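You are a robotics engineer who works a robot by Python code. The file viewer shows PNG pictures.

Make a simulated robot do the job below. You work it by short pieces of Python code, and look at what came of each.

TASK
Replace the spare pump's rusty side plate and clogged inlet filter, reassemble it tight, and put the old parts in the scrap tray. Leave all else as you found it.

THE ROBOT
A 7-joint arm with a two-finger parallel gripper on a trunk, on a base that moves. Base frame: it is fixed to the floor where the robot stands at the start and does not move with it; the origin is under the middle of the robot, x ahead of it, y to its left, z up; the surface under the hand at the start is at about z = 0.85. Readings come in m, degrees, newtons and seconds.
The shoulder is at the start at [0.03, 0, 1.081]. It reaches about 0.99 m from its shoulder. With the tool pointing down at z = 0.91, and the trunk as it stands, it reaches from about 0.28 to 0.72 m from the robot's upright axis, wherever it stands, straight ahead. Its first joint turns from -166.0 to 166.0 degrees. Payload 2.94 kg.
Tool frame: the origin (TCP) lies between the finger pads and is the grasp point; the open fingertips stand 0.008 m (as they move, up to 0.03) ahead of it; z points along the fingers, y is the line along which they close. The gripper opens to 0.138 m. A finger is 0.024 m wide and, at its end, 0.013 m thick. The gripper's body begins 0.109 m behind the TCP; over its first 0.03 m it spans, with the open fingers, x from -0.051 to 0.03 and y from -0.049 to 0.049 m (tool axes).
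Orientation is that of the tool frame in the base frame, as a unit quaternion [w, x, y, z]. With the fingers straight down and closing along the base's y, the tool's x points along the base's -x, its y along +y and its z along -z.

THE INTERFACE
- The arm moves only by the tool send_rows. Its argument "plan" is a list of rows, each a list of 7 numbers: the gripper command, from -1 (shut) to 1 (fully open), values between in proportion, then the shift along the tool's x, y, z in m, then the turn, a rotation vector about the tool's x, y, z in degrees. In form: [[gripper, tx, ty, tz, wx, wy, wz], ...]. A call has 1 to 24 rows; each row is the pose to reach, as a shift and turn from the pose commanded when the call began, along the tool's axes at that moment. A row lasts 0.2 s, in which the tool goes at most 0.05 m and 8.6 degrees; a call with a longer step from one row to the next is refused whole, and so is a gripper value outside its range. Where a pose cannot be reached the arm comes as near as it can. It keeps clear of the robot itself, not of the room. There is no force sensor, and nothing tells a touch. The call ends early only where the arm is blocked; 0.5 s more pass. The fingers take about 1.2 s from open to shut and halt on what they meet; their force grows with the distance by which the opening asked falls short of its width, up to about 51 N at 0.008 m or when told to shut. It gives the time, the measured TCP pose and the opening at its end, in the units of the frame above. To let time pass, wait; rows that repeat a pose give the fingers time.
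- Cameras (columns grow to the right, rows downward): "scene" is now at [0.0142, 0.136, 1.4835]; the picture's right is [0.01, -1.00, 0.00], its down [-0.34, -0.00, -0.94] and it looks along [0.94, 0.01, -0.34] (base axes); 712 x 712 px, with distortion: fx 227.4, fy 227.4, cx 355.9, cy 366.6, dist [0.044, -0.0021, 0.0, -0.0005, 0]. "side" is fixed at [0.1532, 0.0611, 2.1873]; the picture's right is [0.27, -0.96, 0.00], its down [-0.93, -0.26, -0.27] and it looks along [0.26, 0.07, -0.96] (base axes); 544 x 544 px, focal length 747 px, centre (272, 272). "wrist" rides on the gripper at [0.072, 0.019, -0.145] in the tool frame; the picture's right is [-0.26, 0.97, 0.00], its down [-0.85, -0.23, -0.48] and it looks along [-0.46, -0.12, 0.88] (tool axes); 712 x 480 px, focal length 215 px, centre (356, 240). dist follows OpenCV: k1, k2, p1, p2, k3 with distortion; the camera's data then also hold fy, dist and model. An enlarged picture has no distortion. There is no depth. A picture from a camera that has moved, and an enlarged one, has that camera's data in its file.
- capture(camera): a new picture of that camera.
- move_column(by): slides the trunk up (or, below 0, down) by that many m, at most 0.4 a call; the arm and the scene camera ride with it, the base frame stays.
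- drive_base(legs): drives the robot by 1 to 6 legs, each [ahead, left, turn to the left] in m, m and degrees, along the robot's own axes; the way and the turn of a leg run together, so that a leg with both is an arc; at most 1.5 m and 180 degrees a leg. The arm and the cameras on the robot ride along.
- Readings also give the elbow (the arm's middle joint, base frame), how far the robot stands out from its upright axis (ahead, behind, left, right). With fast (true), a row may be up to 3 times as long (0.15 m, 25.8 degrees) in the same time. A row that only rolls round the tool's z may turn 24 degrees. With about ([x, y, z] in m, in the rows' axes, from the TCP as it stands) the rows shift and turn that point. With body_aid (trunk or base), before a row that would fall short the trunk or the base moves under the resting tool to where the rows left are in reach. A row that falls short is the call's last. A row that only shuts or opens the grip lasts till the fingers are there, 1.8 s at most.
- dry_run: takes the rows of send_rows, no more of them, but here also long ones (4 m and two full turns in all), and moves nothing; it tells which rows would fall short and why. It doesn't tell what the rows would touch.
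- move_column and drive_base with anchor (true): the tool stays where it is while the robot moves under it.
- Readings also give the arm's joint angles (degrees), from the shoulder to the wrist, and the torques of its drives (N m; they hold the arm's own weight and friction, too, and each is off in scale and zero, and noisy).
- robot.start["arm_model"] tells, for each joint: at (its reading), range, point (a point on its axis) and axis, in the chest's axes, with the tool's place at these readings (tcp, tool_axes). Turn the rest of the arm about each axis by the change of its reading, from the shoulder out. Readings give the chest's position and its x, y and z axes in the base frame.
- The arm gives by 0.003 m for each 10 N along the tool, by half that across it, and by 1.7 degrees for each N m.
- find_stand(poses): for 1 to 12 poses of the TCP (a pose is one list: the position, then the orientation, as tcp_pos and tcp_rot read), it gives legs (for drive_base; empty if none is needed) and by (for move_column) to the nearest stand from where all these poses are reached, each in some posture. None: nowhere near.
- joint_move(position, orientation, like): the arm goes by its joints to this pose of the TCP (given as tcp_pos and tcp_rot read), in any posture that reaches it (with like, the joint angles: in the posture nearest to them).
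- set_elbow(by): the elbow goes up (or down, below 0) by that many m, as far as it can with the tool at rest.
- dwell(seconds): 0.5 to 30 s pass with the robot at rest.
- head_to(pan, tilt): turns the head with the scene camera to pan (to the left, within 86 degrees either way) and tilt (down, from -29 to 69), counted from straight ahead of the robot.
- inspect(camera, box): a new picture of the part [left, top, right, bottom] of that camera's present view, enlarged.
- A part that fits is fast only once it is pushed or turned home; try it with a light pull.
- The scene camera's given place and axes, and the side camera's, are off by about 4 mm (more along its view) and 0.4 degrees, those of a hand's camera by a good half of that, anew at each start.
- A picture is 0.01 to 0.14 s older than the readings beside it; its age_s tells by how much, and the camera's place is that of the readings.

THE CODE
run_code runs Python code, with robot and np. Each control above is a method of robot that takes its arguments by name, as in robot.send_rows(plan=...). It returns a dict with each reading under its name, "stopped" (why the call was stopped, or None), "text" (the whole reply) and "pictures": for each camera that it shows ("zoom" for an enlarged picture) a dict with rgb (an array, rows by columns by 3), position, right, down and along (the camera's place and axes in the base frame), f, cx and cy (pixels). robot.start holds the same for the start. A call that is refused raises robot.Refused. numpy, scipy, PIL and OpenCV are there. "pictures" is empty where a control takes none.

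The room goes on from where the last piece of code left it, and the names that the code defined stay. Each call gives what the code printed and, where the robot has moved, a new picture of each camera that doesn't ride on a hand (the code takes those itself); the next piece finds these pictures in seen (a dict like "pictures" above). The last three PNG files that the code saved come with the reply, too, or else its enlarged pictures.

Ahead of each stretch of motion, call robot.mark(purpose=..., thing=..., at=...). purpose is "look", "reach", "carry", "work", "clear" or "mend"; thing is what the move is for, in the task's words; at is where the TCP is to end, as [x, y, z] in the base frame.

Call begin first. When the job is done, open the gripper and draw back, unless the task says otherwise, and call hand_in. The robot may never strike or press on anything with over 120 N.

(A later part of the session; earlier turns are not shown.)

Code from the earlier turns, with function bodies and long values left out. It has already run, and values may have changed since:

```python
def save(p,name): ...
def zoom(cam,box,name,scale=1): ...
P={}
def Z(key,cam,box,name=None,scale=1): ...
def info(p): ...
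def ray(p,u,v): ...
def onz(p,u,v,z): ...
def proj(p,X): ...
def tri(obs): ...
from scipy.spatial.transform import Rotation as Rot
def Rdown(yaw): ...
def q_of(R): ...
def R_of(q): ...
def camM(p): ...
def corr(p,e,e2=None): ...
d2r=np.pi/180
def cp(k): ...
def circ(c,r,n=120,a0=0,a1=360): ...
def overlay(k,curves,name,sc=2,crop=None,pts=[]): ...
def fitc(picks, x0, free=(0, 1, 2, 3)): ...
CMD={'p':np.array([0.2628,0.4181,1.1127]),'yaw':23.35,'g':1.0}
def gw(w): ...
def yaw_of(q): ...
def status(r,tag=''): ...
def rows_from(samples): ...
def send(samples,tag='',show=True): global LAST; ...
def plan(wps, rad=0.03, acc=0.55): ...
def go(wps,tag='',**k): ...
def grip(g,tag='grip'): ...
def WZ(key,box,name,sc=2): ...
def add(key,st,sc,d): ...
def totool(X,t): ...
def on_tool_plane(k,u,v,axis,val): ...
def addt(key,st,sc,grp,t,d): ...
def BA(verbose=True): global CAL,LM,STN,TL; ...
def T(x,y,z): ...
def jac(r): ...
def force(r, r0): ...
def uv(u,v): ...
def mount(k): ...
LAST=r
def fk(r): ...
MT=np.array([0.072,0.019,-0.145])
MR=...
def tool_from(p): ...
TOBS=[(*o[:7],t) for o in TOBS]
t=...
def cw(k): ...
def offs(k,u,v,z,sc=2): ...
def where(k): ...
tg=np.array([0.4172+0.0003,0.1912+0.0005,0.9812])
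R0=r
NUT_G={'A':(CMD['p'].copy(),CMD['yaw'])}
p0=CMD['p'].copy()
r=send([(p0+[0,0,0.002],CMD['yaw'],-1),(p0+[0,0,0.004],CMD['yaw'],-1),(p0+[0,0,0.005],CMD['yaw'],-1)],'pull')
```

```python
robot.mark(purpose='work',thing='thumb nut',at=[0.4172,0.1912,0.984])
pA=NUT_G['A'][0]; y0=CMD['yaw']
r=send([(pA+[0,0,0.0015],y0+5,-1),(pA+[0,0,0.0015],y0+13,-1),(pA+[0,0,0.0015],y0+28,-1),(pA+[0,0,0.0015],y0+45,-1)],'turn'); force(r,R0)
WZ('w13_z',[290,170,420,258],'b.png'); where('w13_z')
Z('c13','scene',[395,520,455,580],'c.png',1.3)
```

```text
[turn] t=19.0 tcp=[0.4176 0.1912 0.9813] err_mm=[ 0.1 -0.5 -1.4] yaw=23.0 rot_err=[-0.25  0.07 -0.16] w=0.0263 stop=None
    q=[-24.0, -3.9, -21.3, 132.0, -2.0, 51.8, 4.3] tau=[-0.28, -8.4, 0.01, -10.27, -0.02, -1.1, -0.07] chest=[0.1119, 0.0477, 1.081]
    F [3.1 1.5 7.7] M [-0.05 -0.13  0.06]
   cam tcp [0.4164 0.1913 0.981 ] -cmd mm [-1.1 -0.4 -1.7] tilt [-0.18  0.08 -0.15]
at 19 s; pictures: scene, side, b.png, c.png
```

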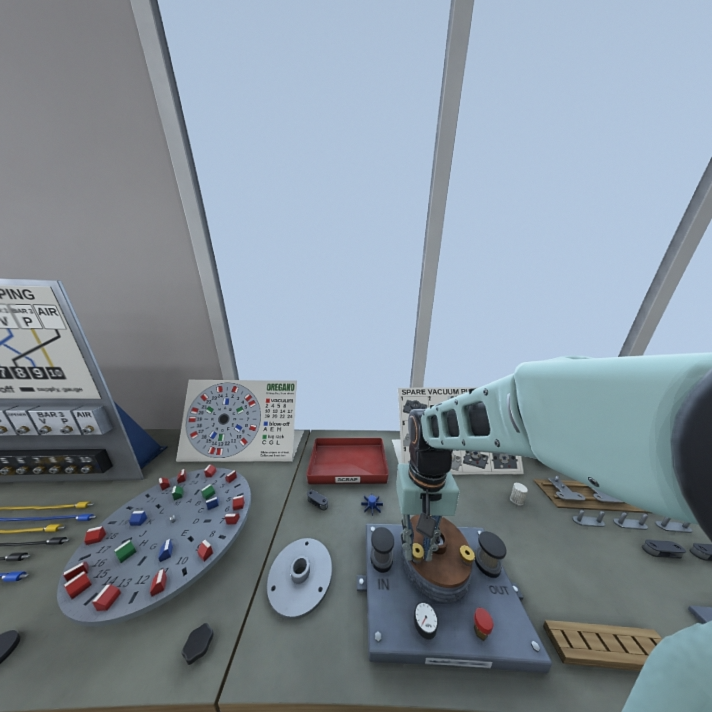

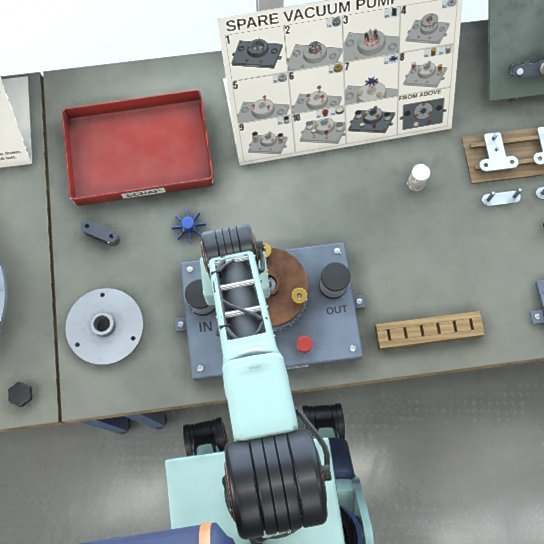

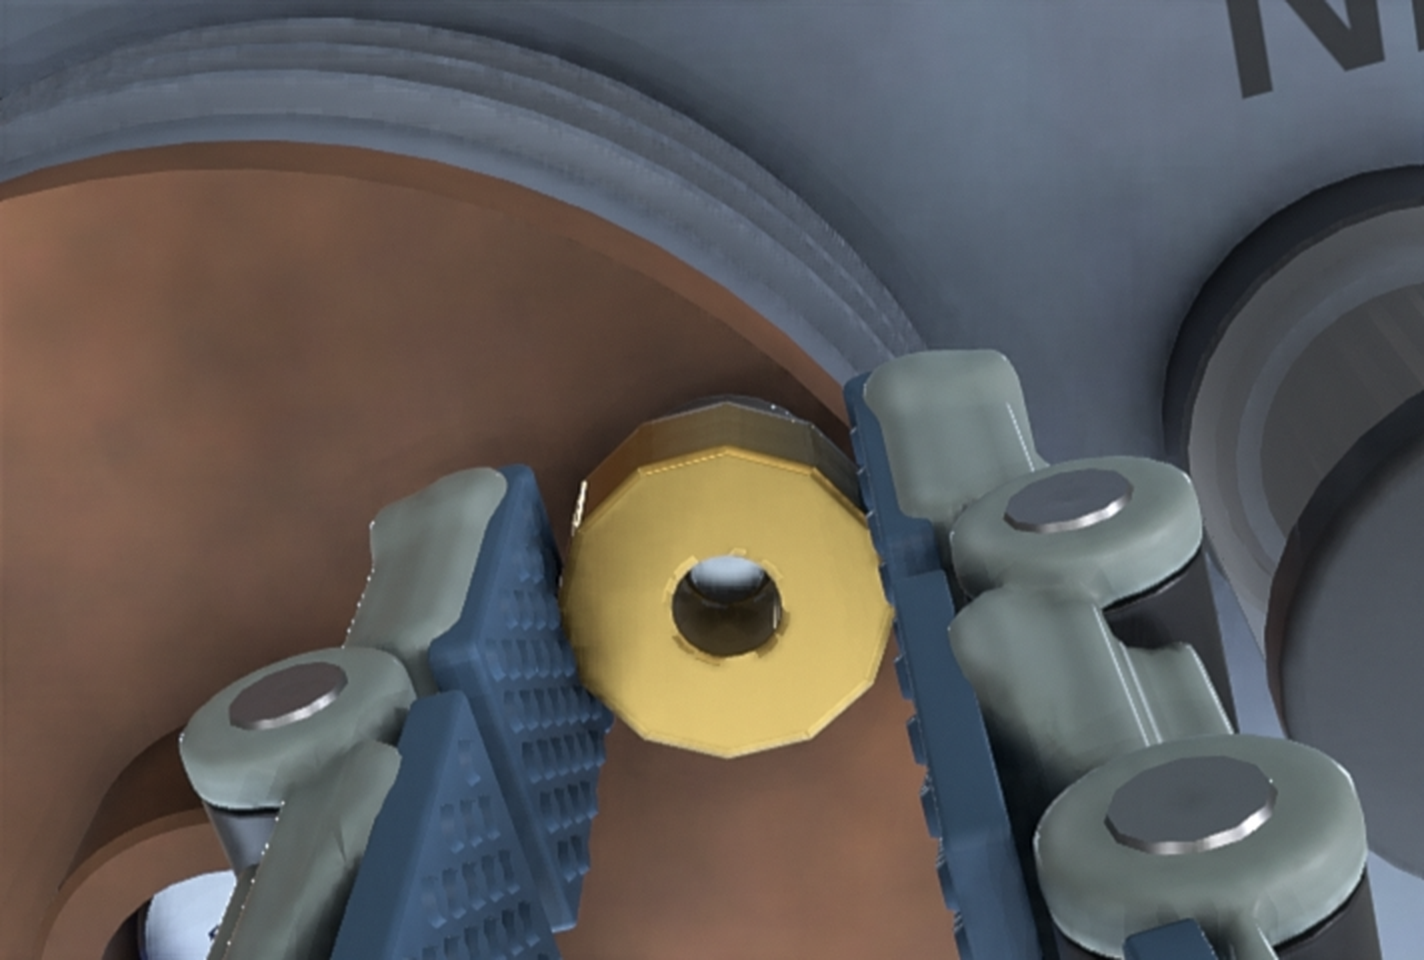

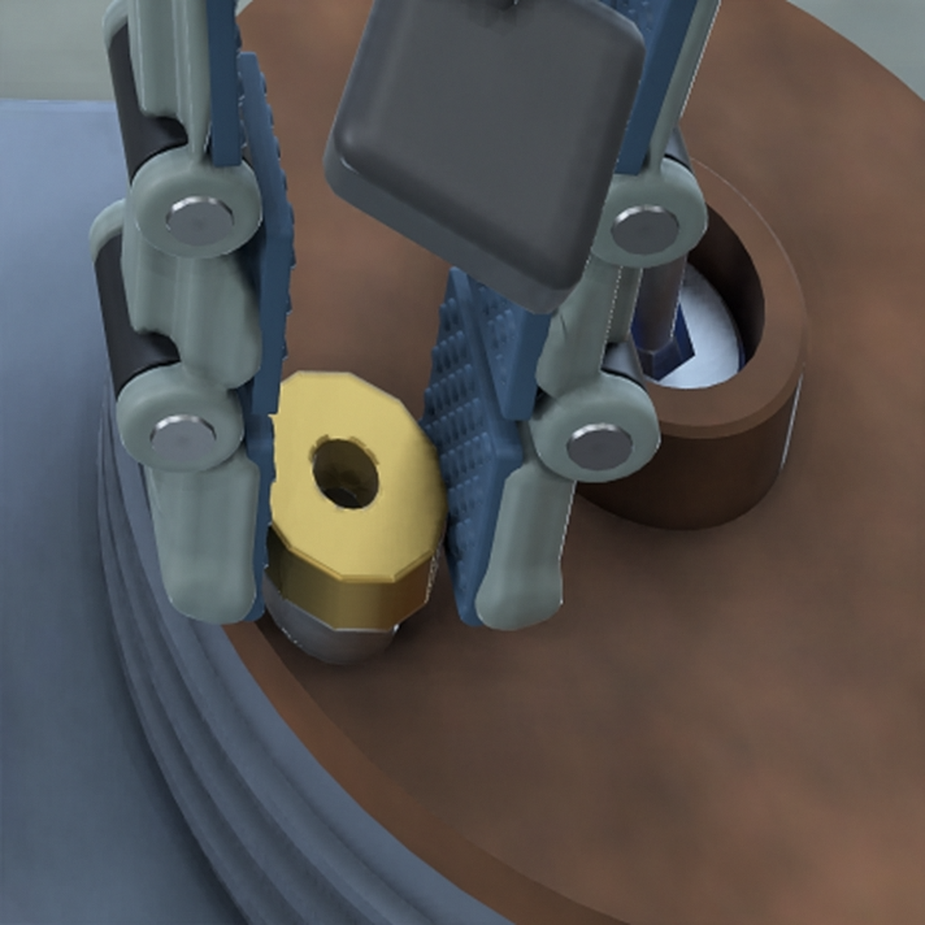

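```python
def roll(to,tag='roll',step=22.5,g=None,show=True):
    y0=CMD['yaw']; n=int(np.ceil(abs(to-y0)/step-1e-9)); g=CMD['g'] if g is None else g
    return send([(CMD['p'].copy(),y0+(to-y0)*(i+1)/n,g) for i in range(n)],tag,show)
for to in [98,188]:
    r=roll(to); F=force(r,R0); WZ(f'w14_{to}',[290,170,420,258],f'r{to}.png'); where(f'w14_{to}')
    if F[2]<2.0: break
Z('c14','scene',[395,520,455,580],'c.png',1.3)
```

```text
[roll] t=20.1 tcp=[0.4175 0.1901 0.9812] err_mm=[-0.  -1.6 -1.5] yaw=98.0 rot_err=[-0.33  0.14 -0.3 ] w=0.0263 stop=None
    q=[-26.4, -3.9, -23.6, 131.8, -2.4, 51.9, -70.2] tau=[-1.3, -7.99, 0.93, -9.33, 0.52, -1.19, 0.01] chest=[0.1119, 0.0474, 1.0811]
    F [1.4 4.1 5. ] M [-0.12 -0.33 -0.01]
   cam tcp [0.4169 0.1898 0.9815] -cmd mm [-0.6 -1.9 -1.2] tilt [-0.45  0.03 -0.26]
[roll] t=21.3 tcp=[0.4181 0.191  0.9807] err_mm=[ 0.6 -0.7 -2. ] yaw=188.0 rot_err=[ 0.13 -0.22 -0.09] w=0.0263 stop=None
    q=[-37.0, -4.6, -33.7, 131.9, -3.4, 51.9, -159.3] tau=[-0.41, -6.6, 1.36, -7.55, 0.33, 0.0, 0.01] chest=[0.1113, 0.0485, 1.0813]
    F [-1.4  2.4  4.3] M [-0.4  -0.18 -0.01]
   cam tcp [0.4183 0.1901 0.982 ] -cmd mm [ 0.8 -1.6 -0.7] tilt [-0.07 -0.29  0.07]
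at 21 s; pictures: scene, side, r98.png, r188.png, c.png
```

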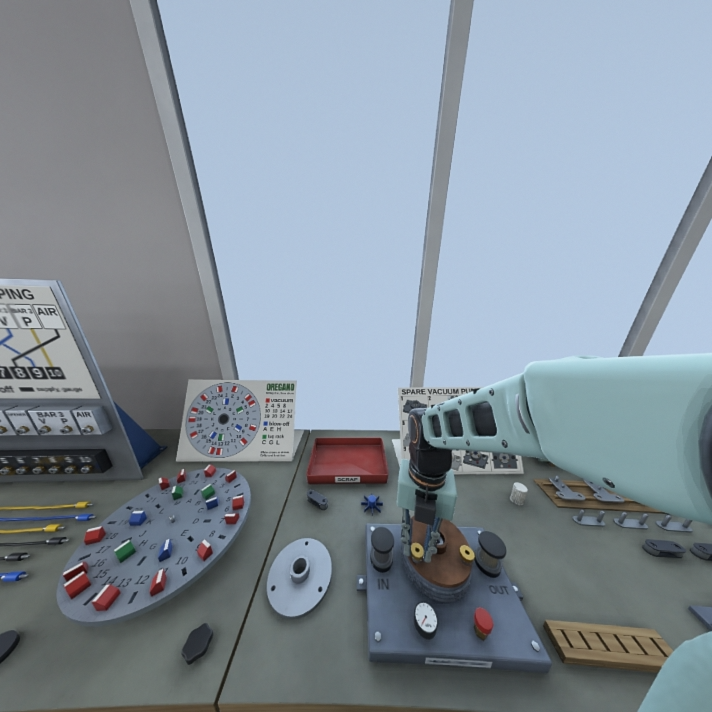

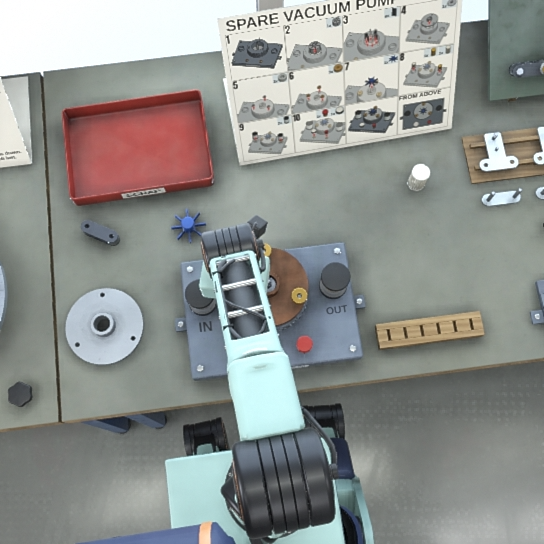

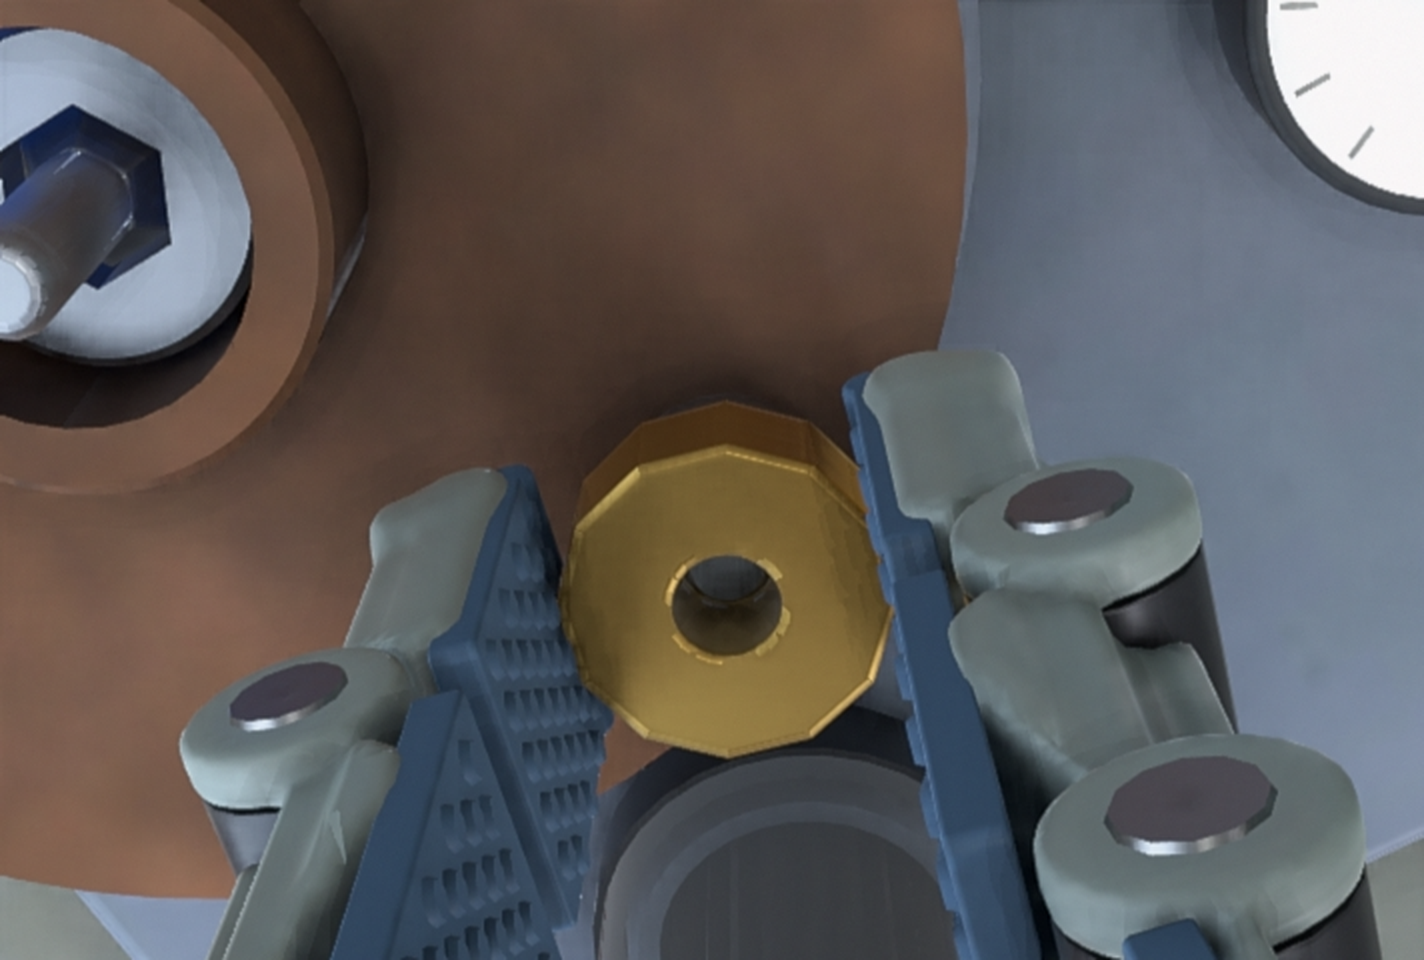

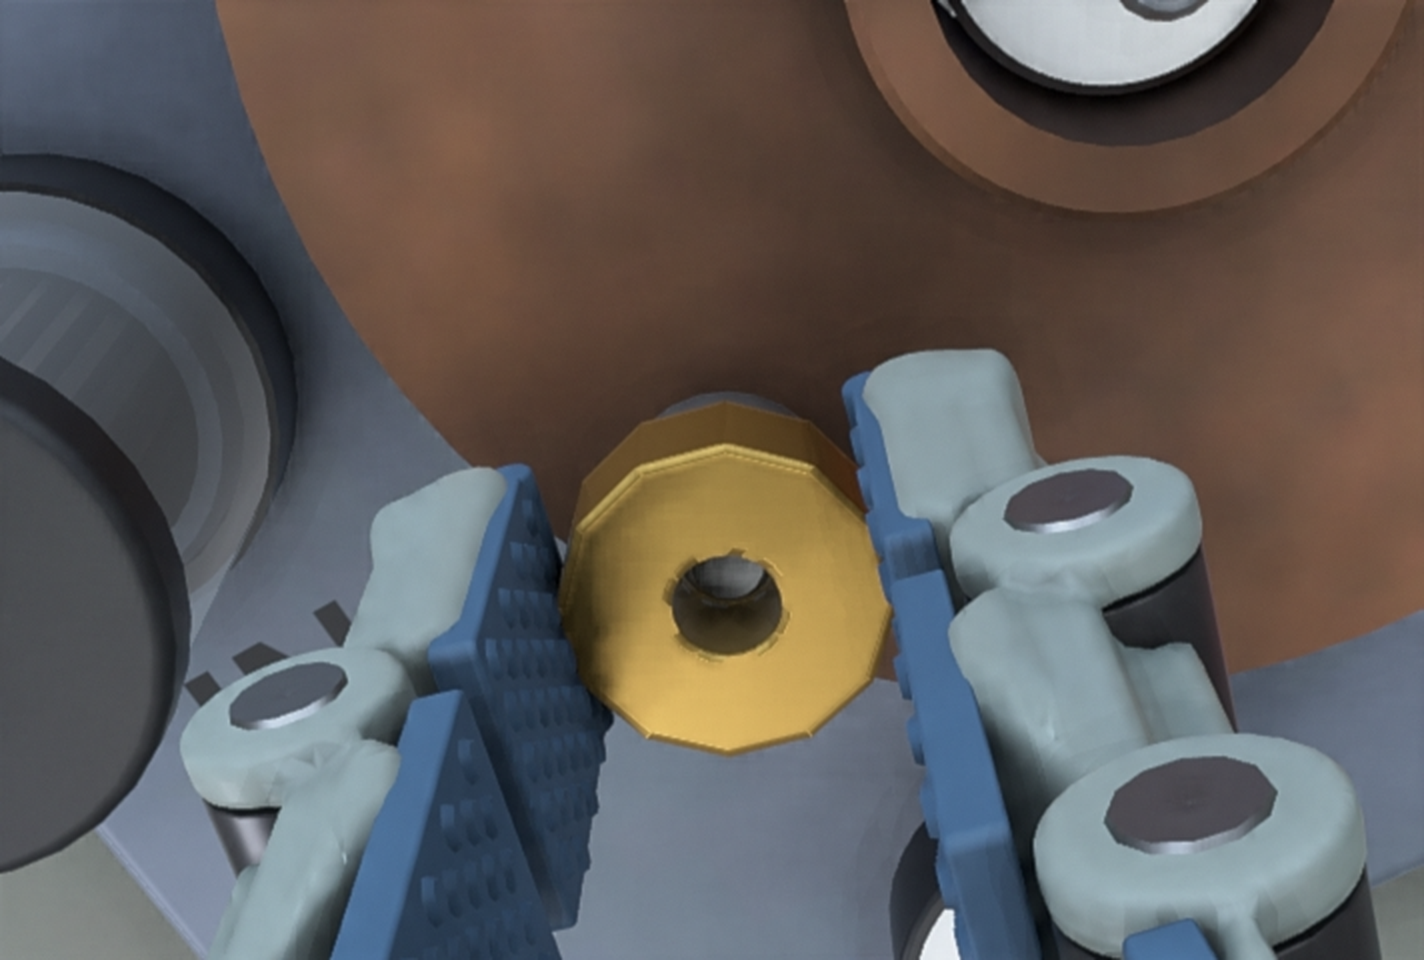

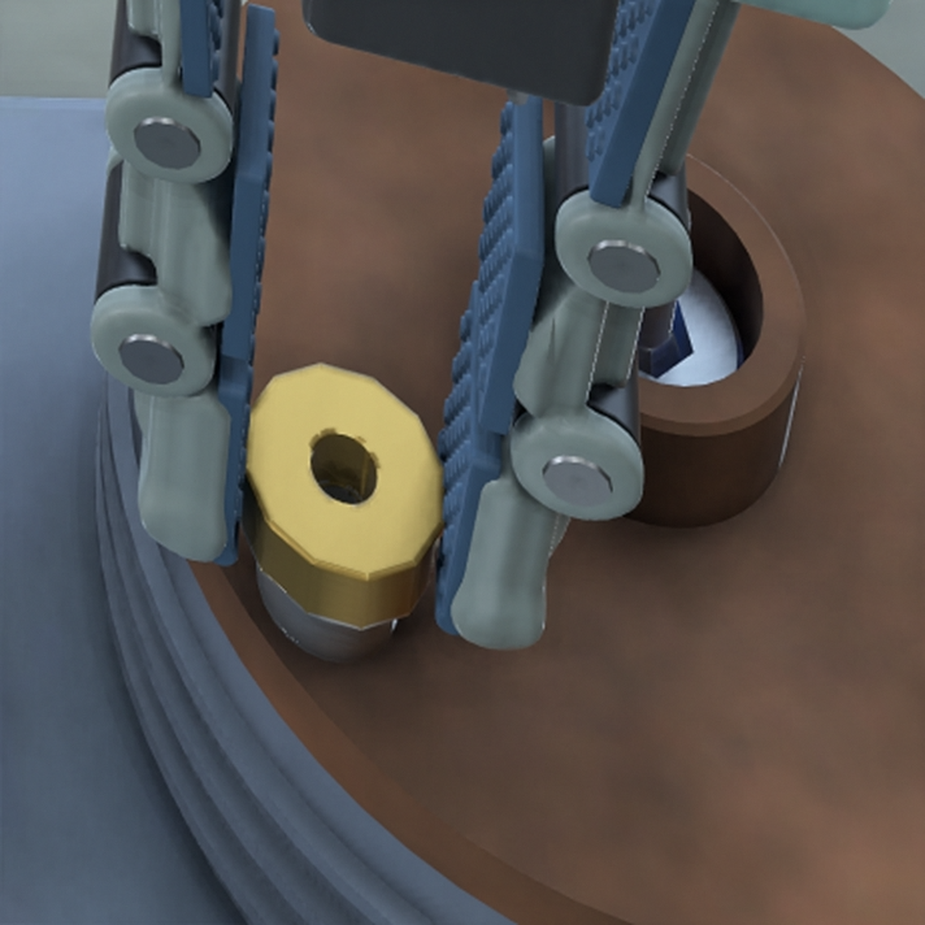

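```python
R1=LAST
r=send([(pA+[0,0,0.004],CMD['yaw'],-1)],'pull'); force(r,R1)
WZ('w15',[290,170,420,258],None); where('w15')
Z('c15','scene',[395,520,455,580],'c.png',1.3)
```

```text
[pull] t=21.7 tcp=[0.4181 0.191  0.9807] err_mm=[ 0.6 -0.7 -4.5] yaw=188.0 rot_err=[ 0.02 -0.23 -0.09] w=0.0263 stop=None
    q=[-36.9, -4.7, -33.7, 131.9, -3.5, 51.9, -159.2] tau=[-0.85, -8.27, 1.45, -8.93, 0.53, 0.42, 0.05] chest=[0.1115, 0.049, 1.0812]
    F [-1.7 -0.   7. ] M [ 0.01  0.02 -0.04]
   cam tcp [0.4183 0.1901 0.982 ] -cmd mm [ 0.8 -1.6 -3.2] tilt [-0.08 -0.31  0.06]
at 22 s; pictures: scene, side, c.png
```

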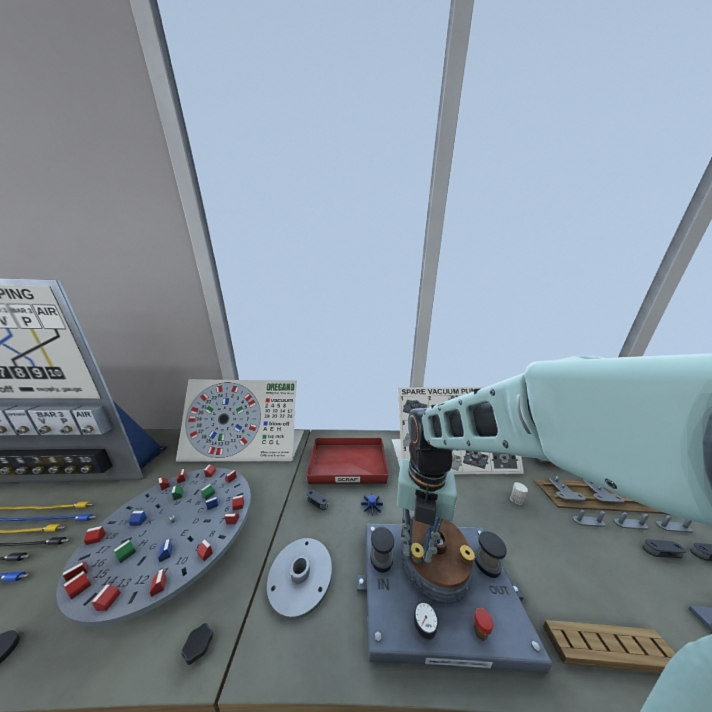

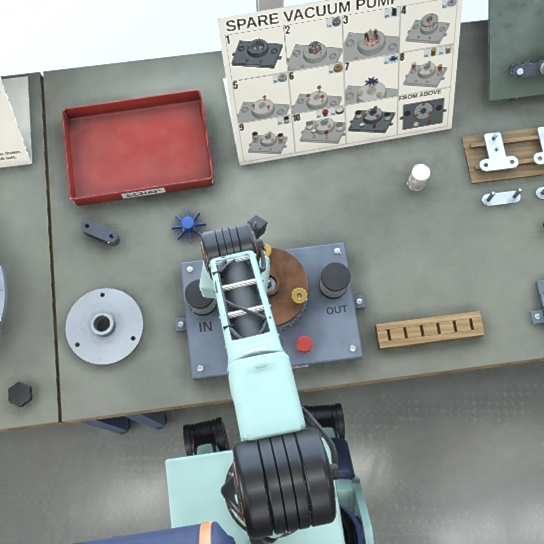

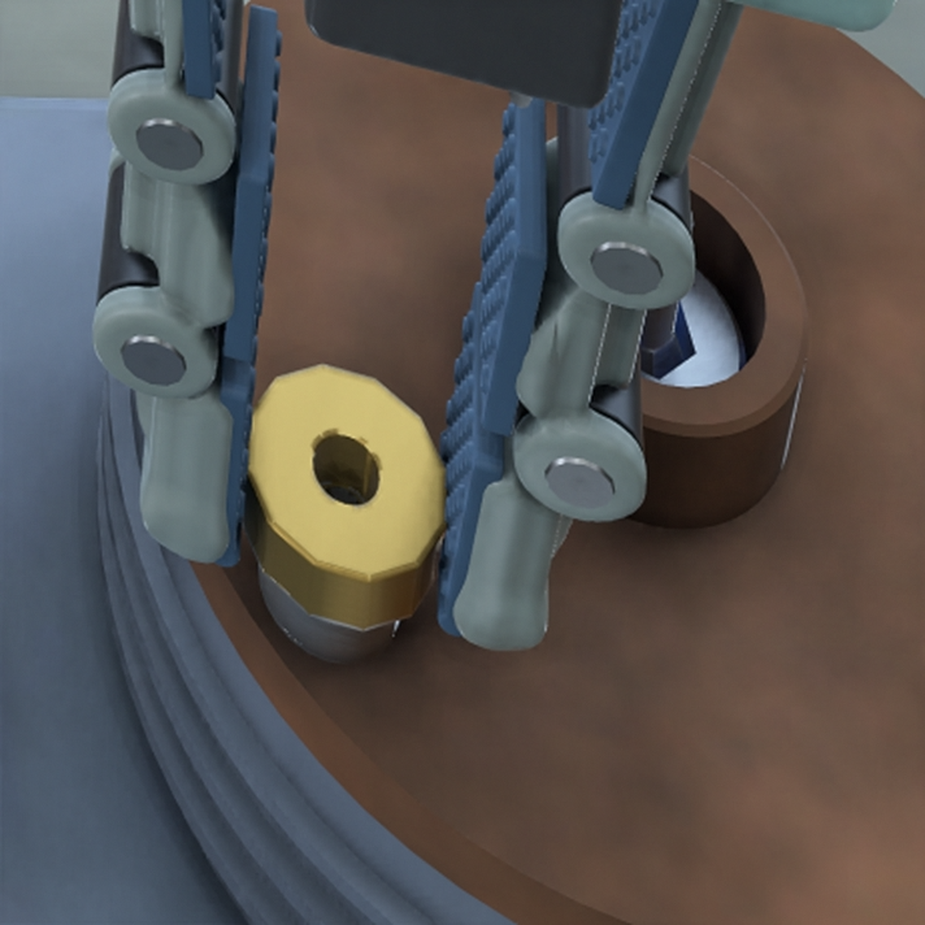

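```python
def rolls(p,y0,y1,g,step=23.5):
    n=int(np.ceil(abs(y1-y0)/step-1e-9)); return [(np.array(p),y0+(y1-y0)*(i+1)/n,g) for i in range(n)]
GO=gw(0.035)
p=pA+[0,0,0.001]
r=send([(p,188,-1),(p,188,GO)]+rolls(p,188,-112,GO),'rewind'); R0=r
WZ('w16',[290,170,420,258],'a.png'); where('w16')
```

```text
[rewind] t=25.4 tcp=[0.416  0.1911 0.9814] err_mm=[-1.5 -0.6 -0.8] yaw=-112.0 rot_err=[ 0.13  0.22 -0.59] w=0.0353 stop=None
    q=[-15.1, -3.8, -12.9, 131.7, -0.9, 52.2, 138.6] tau=[-0.07, -6.69, -0.13, -6.23, 0.1, 0.0, 0.01] chest=[0.1108, 0.0489, 1.0814]
   cam tcp [0.4171 0.1904 0.9826] -cmd mm [-0.4 -1.3  0.4] tilt [ 0.08  0.24 -0.45]
at 25 s; pictures: scene, side, a.png
```

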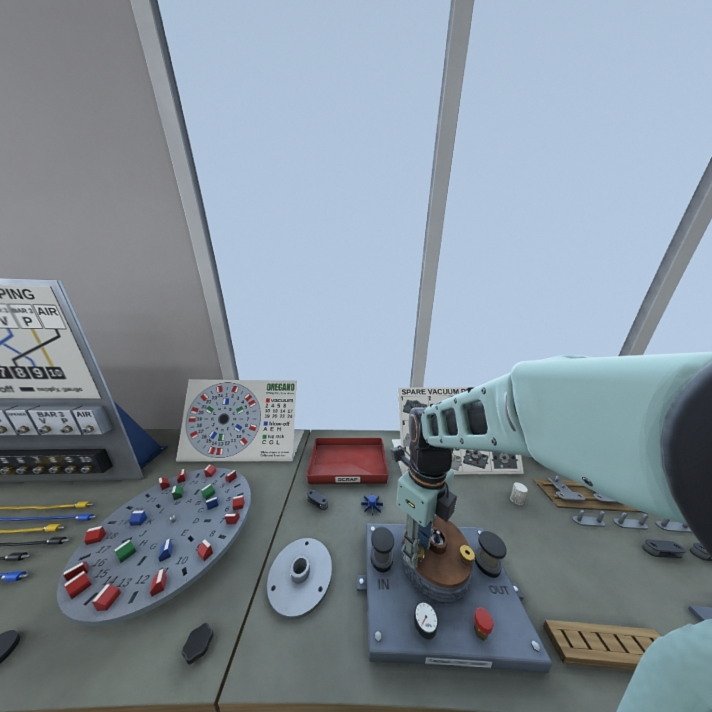

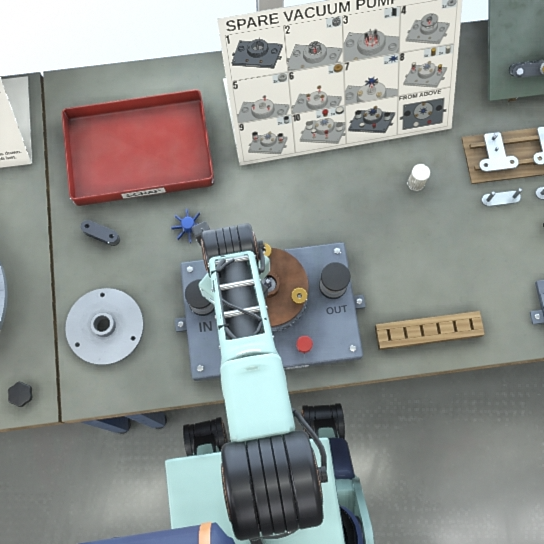

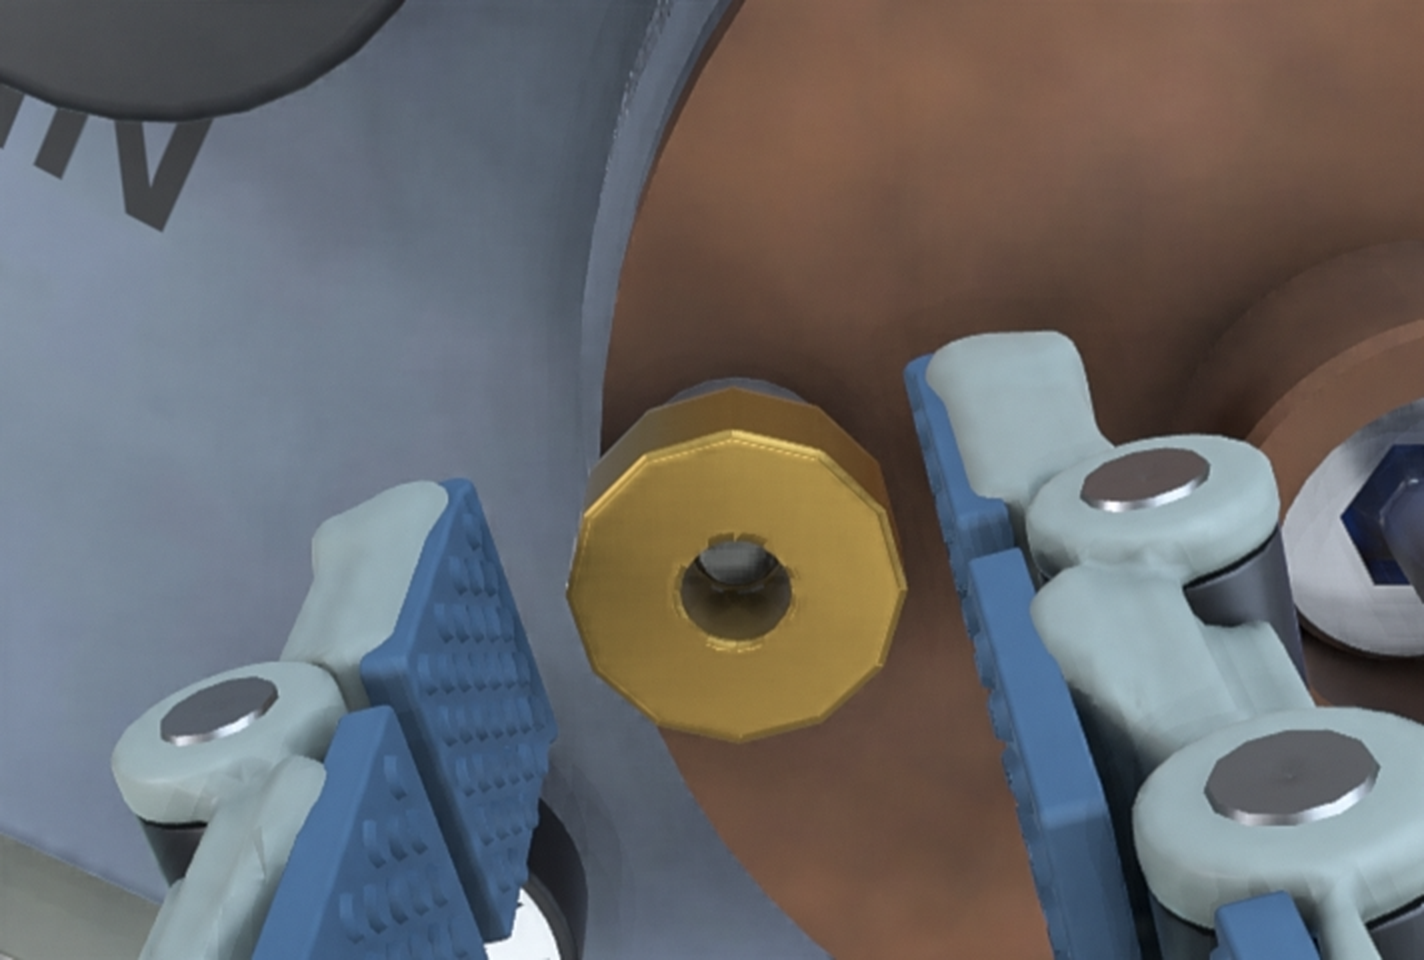

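```python
ZB=[290,170,420,258]
cnt=[100]
def camtcp(name=None,box=ZB):
    cnt[0]+=1; k=f'w{cnt[0]}'; WZ(k,box,name); where(k); return k,tool_from(P[k])[0]
d=offs('w16',736,591,0.9622)
p=CMD['p']+[d[0]*.8,d[1]*.8,0]
r=send([(p,-112,GO),(p,-112,-1)],'grip'); R0=r
k,t0=camtcp()
pu=p+[0,0,0.0035]
first=True
for to in [-52,8,68,128,188]:
    rows=([(pu,CMD['yaw']+6,-1)] if first else [])
    r=send(rows+rolls(pu,CMD['yaw']+(6 if first else 0),to,-1),'unscrew'); first=False; F=force(r,R0)
    k,t1=camtcp('a.png'); print('   rise',((t1-t0)[2]*1e3).round(1))
    if (t1-t0)[2]>0.0028 and F[2]<3: break
Z('c17','scene',[395,520,455,580],'c.png',1.3)
```

```text
target [0.4184 0.1908 0.9622] tool [0.4171 0.1904 0.9826] world off mm [  1.2   0.4 -20.4] tool frame [ 0.8  1.1 20.4]
[grip] t=26.4 tcp=[0.4181 0.1922 0.9816] err_mm=[-0.4  0.2 -0.6] yaw=-112.0 rot_err=[-0.03  0.25  0.08] w=0.0258 stop=None
    q=[-15.2, -3.6, -12.9, 131.5, -0.9, 52.2, 137.9] tau=[-0.24, -6.44, 0.0, -6.76, 0.11, -0.03, 0.06] chest=[0.1108, 0.0489, 1.0814]
   cam tcp [0.4174 0.1909 0.9835] -cmd mm [-1.1 -1.1  1.3] tilt [-0.01  0.18  0.18]
[unscrew] t=27.7 tcp=[0.4167 0.1905 0.9831] err_mm=[-1.8 -1.5 -2.6] yaw=-52.0 rot_err=[-0.05  0.15 -0.1 ] w=0.0258 stop=None
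    q=[-17.2, -3.8, -14.8, 131.7, -1.2, 52.2, 78.5] tau=[-0.24, -9.53, -0.1, -10.77, -0.08, -0.79, -0.05] chest=[0.1109, 0.0489, 1.0813]
    F [2.7 0.6 9.3] M [ 0.04 -0.02  0.11]
   cam tcp [0.4173 0.1913 0.9829] -cmd mm [-1.2 -0.7 -2.8] tilt [0.03 0.25 0.03]
   rise -0.6
[unscrew] t=28.7 tcp=[0.4168 0.1921 0.9825] err_mm=[-1.7  0.1 -3.2] yaw=8.0 rot_err=[-0.24  0.21 -0.09] w=0.0258 stop=None
    q=[-19.1, -3.9, -16.6, 131.6, -1.5, 52.4, 18.8] tau=[-0.31, -9.25, -0.05, -11.52, 0.0, -1.47, -0.02] chest=[0.1121, 0.0494, 1.0811]
    F [5.  2.  7.8] M [0.04 0.02 0.08]
   cam tcp [0.4174 0.1914 0.9823] -cmd mm [-1.1 -0.6 -3.4] tilt [-0.14  0.22 -0.08]
   rise -1.2
[unscrew] t=29.9 tcp=[0.4173 0.1916 0.9828] err_mm=[-1.2 -0.4 -2.9] yaw=68.0 rot_err=[-0.32  0.06  0.08] w=0.0258 stop=None
    q=[-21.3, -4.0, -18.7, 131.6, -1.9, 52.5, -41.0] tau=[-1.01, -8.79, 0.49, -10.72, 0.51, -0.85, -0.05] chest=[0.1125, 0.0494, 1.0811]
    F [2.5 3.1 7.9] M [0.04 0.19 0.1 ]
   cam tcp [0.4184 0.1915 0.984 ] -cmd mm [-0.1 -0.5 -1.7] tilt [-0.26  0.17  0.13]
   rise 0.5
[unscrew] t=30.8 tcp=[0.4179 0.1909 0.9831] err_mm=[-0.6 -1.1 -2.6] yaw=128.0 rot_err=[-0.16  0.2  -0.05] w=0.0257 stop=None
    q=[-23.5, -4.0, -21.1, 131.5, -1.8, 52.4, -101.1] tau=[-0.74, -8.85, 0.43, -9.75, 0.4, -0.91, -0.06] chest=[0.1123, 0.0493, 1.0812]
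    F [1.8 2.2 6. ] M [ 0.19 -0.08  0.12]
   cam tcp [0.4161 0.1897 0.9841] -cmd mm [-2.4 -2.3 -1.6] tilt [-0.2   0.18 -0.09]
   rise 0.5
[unscrew] t=31.8 tcp=[0.4184 0.1911 0.9827] err_mm=[-0.1 -0.9 -3. ] yaw=188.0 rot_err=[-0.23 -0.02  0.02] w=0.0257 stop=None
    q=[-25.9, -4.1, -23.1, 131.5, -2.3, 52.4, -160.5] tau=[-1.07, -7.79, 0.66, -9.22, 0.5, -0.35, -0.04] chest=[0.1125, 0.0493, 1.0811]
    F [0.9 2.7 5.5] M [-0.07  0.18  0.1 ]
   cam tcp [0.418  0.1906 0.9841] -cmd mm [-0.5 -1.4 -1.6] tilt [-0.13 -0.07  0.05]
   rise 0.5
at 32 s; pictures: scene, side, a.png, c.png
```

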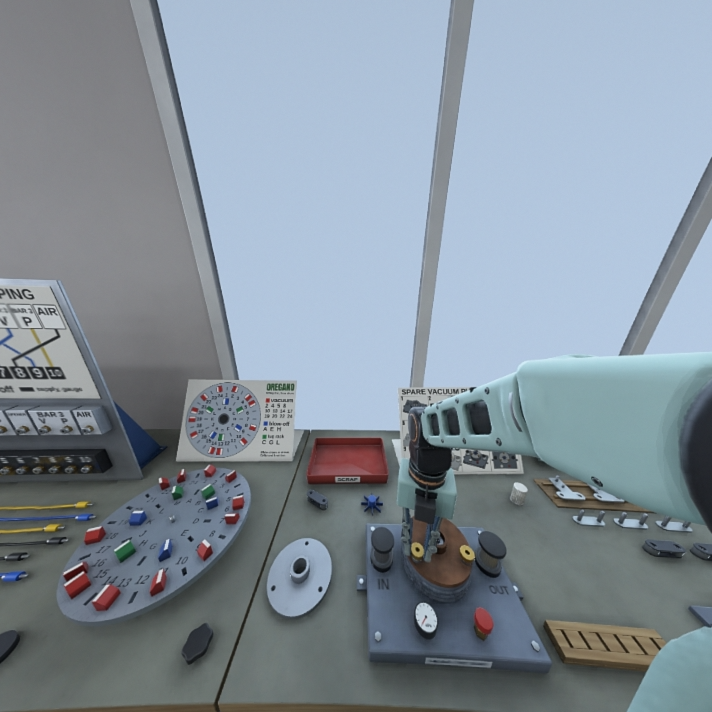

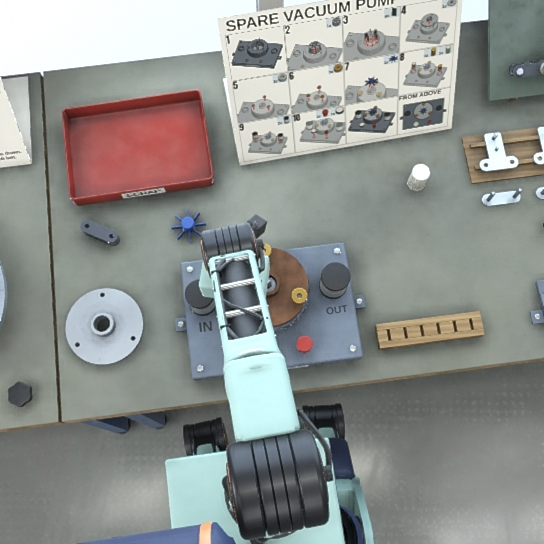

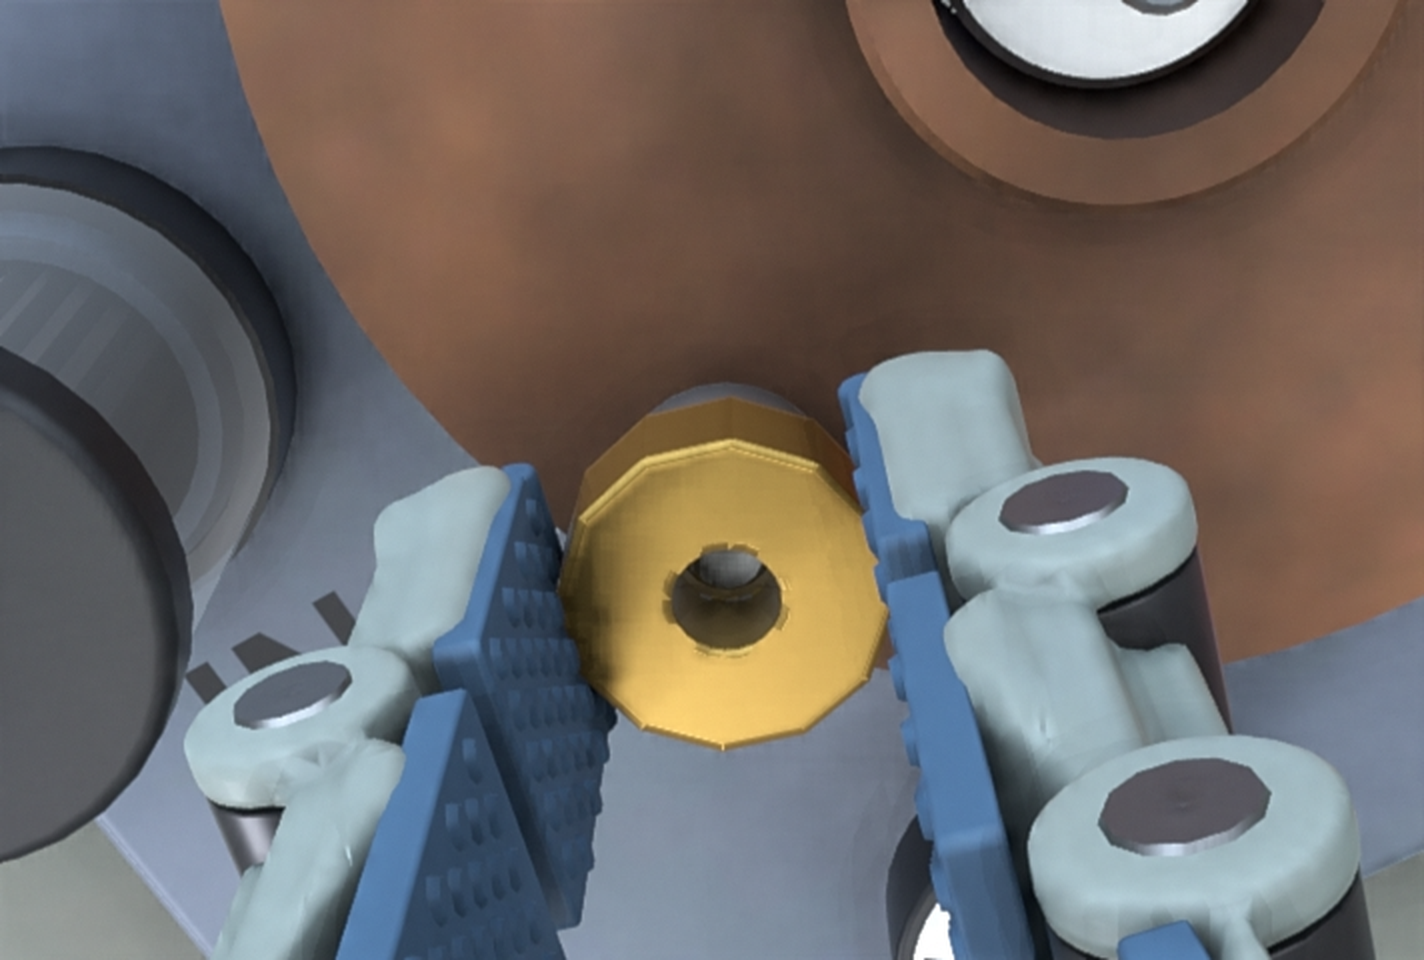

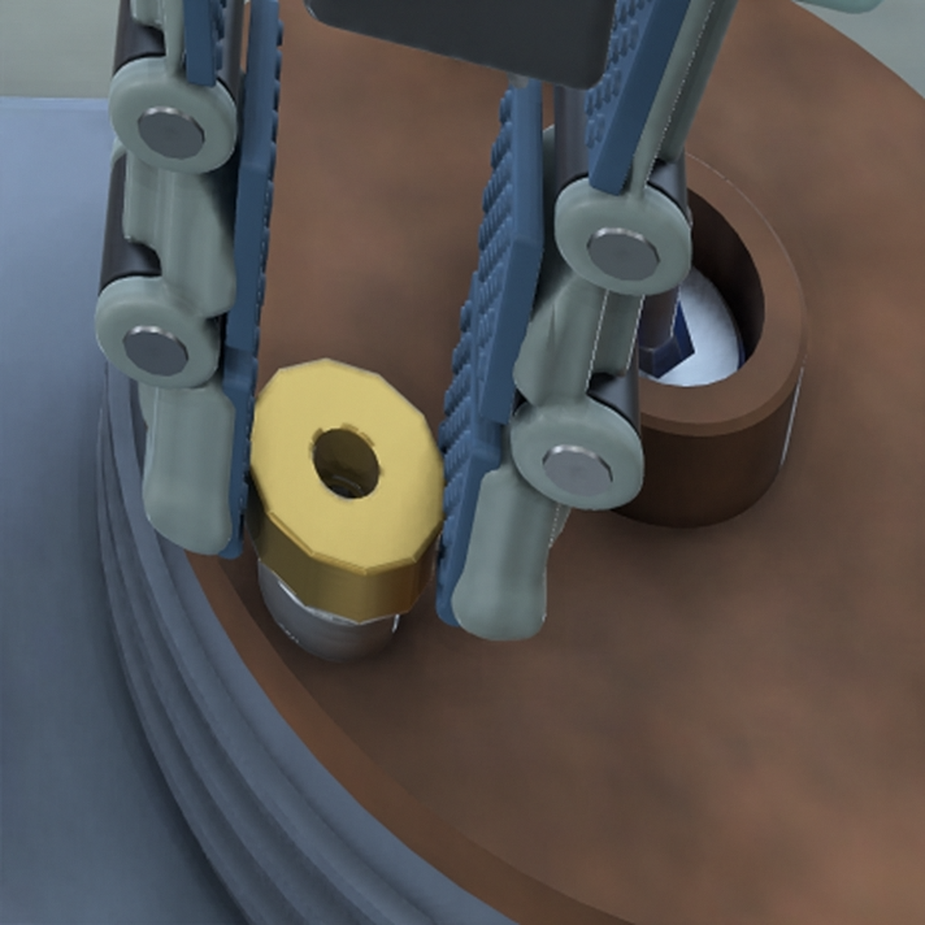

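```python
p=np.array([p[0],p[1],pA[2]+0.002])
r=send([(p,188,-1),(p,188,GO)]+rolls(p,188,-112,GO)+[(p,-112,-1)],'regrip'); R0=r
k,t0=camtcp('b.png')
pu=p+[0,0,0.004]
first=True
for to in [-52,8,68,128,188]:
    rows=([(pu,CMD['yaw']+6,-1)] if first else [])
    r=send(rows+rolls(pu,CMD['yaw']+(6 if first else 0),to,-1),'unscrew'); first=False; F=force(r,R0)
    k,t1=camtcp('a.png'); print('   rise',((t1-t0)[2]*1e3).round(1))
    if (t1-t0)[2]>0.002 and F[2]<3.5: break
Z('c18','scene',[395,520,455,580],'c.png',1.3)
```

```text
[regrip] t=36.1 tcp=[0.418  0.1912 0.9822] err_mm=[-0.5 -0.8 -1. ] yaw=-112.0 rot_err=[-0.13  0.19 -0.17] w=0.027 stop=None
    q=[-8.3, -3.6, -6.1, 131.4, -0.6, 52.3, 137.8] tau=[0.19, -7.0, -0.65, -6.9, -0.49, -0.15, 0.03] chest=[0.1121, 0.0496, 1.0811]
   cam tcp [0.4171 0.1913 0.9832] -cmd mm [-1.4 -0.6 -0. ] tilt [-0.18  0.11 -0.06]
[unscrew] t=37.3 tcp=[0.4155 0.1915 0.9833] err_mm=[-3.  -0.5 -3.9] yaw=-52.0 rot_err=[-0.1   0.05 -0.1 ] w=0.027 stop=None
    q=[-10.5, -3.9, -8.1, 131.7, -0.8, 52.3, 78.1] tau=[0.81, -10.44, -0.81, -11.16, -0.66, -0.77, -0.06] chest=[0.1123, 0.0498, 1.0811]
    F [ 2.6 -0.  10.7] M [0.12 0.08 0.08]
   cam tcp [0.4179 0.1923 0.9826] -cmd mm [-0.6  0.3 -4.6] tilt [-0.07  0.14 -0.  ]
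   rise -0.6
[unscrew] t=38.3 tcp=[0.4155 0.191  0.9839] err_mm=[-3.  -1.  -3.3] yaw=8.0 rot_err=[-0.02  0.34  0.02] w=0.027 stop=None
    q=[-12.7, -3.9, -10.4, 131.6, -0.9, 52.6, 18.0] tau=[-0.31, -9.98, -0.3, -11.83, -0.05, -1.18, -0.06] chest=[0.1123, 0.0495, 1.0811]
    F [3.5 3.2 9.7] M [0.11 0.26 0.08]
   cam tcp [0.4166 0.1905 0.9844] -cmd mm [-1.9 -1.5 -2.8] tilt [-0.16  0.32 -0.  ]
   rise 1.2
[unscrew] t=39.4 tcp=[0.4166 0.1907 0.9831] err_mm=[-1.9 -1.3 -4.1] yaw=68.0 rot_err=[-0.41 -0.    0.24] w=0.027 stop=None
    q=[-15.3, -4.1, -12.7, 131.7, -1.6, 52.4, -41.3] tau=[-1.53, -9.27, 1.08, -11.25, 1.15, -0.57, -0.04] chest=[0.1119, 0.0479, 1.0808]
    F [0.4 7.1 9.7] M [0.11 0.61 0.05]
   cam tcp [0.4167 0.1908 0.9845] -cmd mm [-1.8 -1.1 -2.7] tilt [-0.38 -0.02  0.22]
   rise 1.3
[unscrew] t=40.3 tcp=[0.4177 0.1903 0.9842] err_mm=[-0.8 -1.7 -3. ] yaw=128.0 rot_err=[-0.41 -0.06  0.05] w=0.027 stop=None
    q=[-17.6, -4.0, -15.1, 131.5, -1.8, 52.4, -101.2] tau=[-1.61, -9.37, 1.42, -10.18, 0.63, -0.71, 0.01] chest=[0.1117, 0.0479, 1.0808]
    F [-0.5  6.4  7.6] M [-0.18  0.01  0.03]
   cam tcp [0.4165 0.1897 0.9845] -cmd mm [-2.  -2.2 -2.7] tilt [-0.37 -0.04  0.1 ]
   rise 1.4
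[unscrew] t=41.4 tcp=[0.4174 0.1905 0.9842] err_mm=[-1.1 -1.5 -3. ] yaw=188.0 rot_err=[-0.11 -0.12 -0.2 ] w=0.027 stop=None
    q=[-20.1, -4.1, -17.5, 131.5, -1.8, 52.3, -160.8] tau=[-0.82, -8.42, 0.99, -9.71, 0.4, -0.22, 0.07] chest=[0.1118, 0.0481, 1.0808]
    F [-0.4  4.8  7.1] M [-0.28  0.3  -0.04]
   cam tcp [0.4174 0.1914 0.9849] -cmd mm [-1.  -0.6 -2.3] tilt [-0.14 -0.14 -0.18]
   rise 1.7
at 41 s; pictures: scene, side, b.png, a.png, c.png
```

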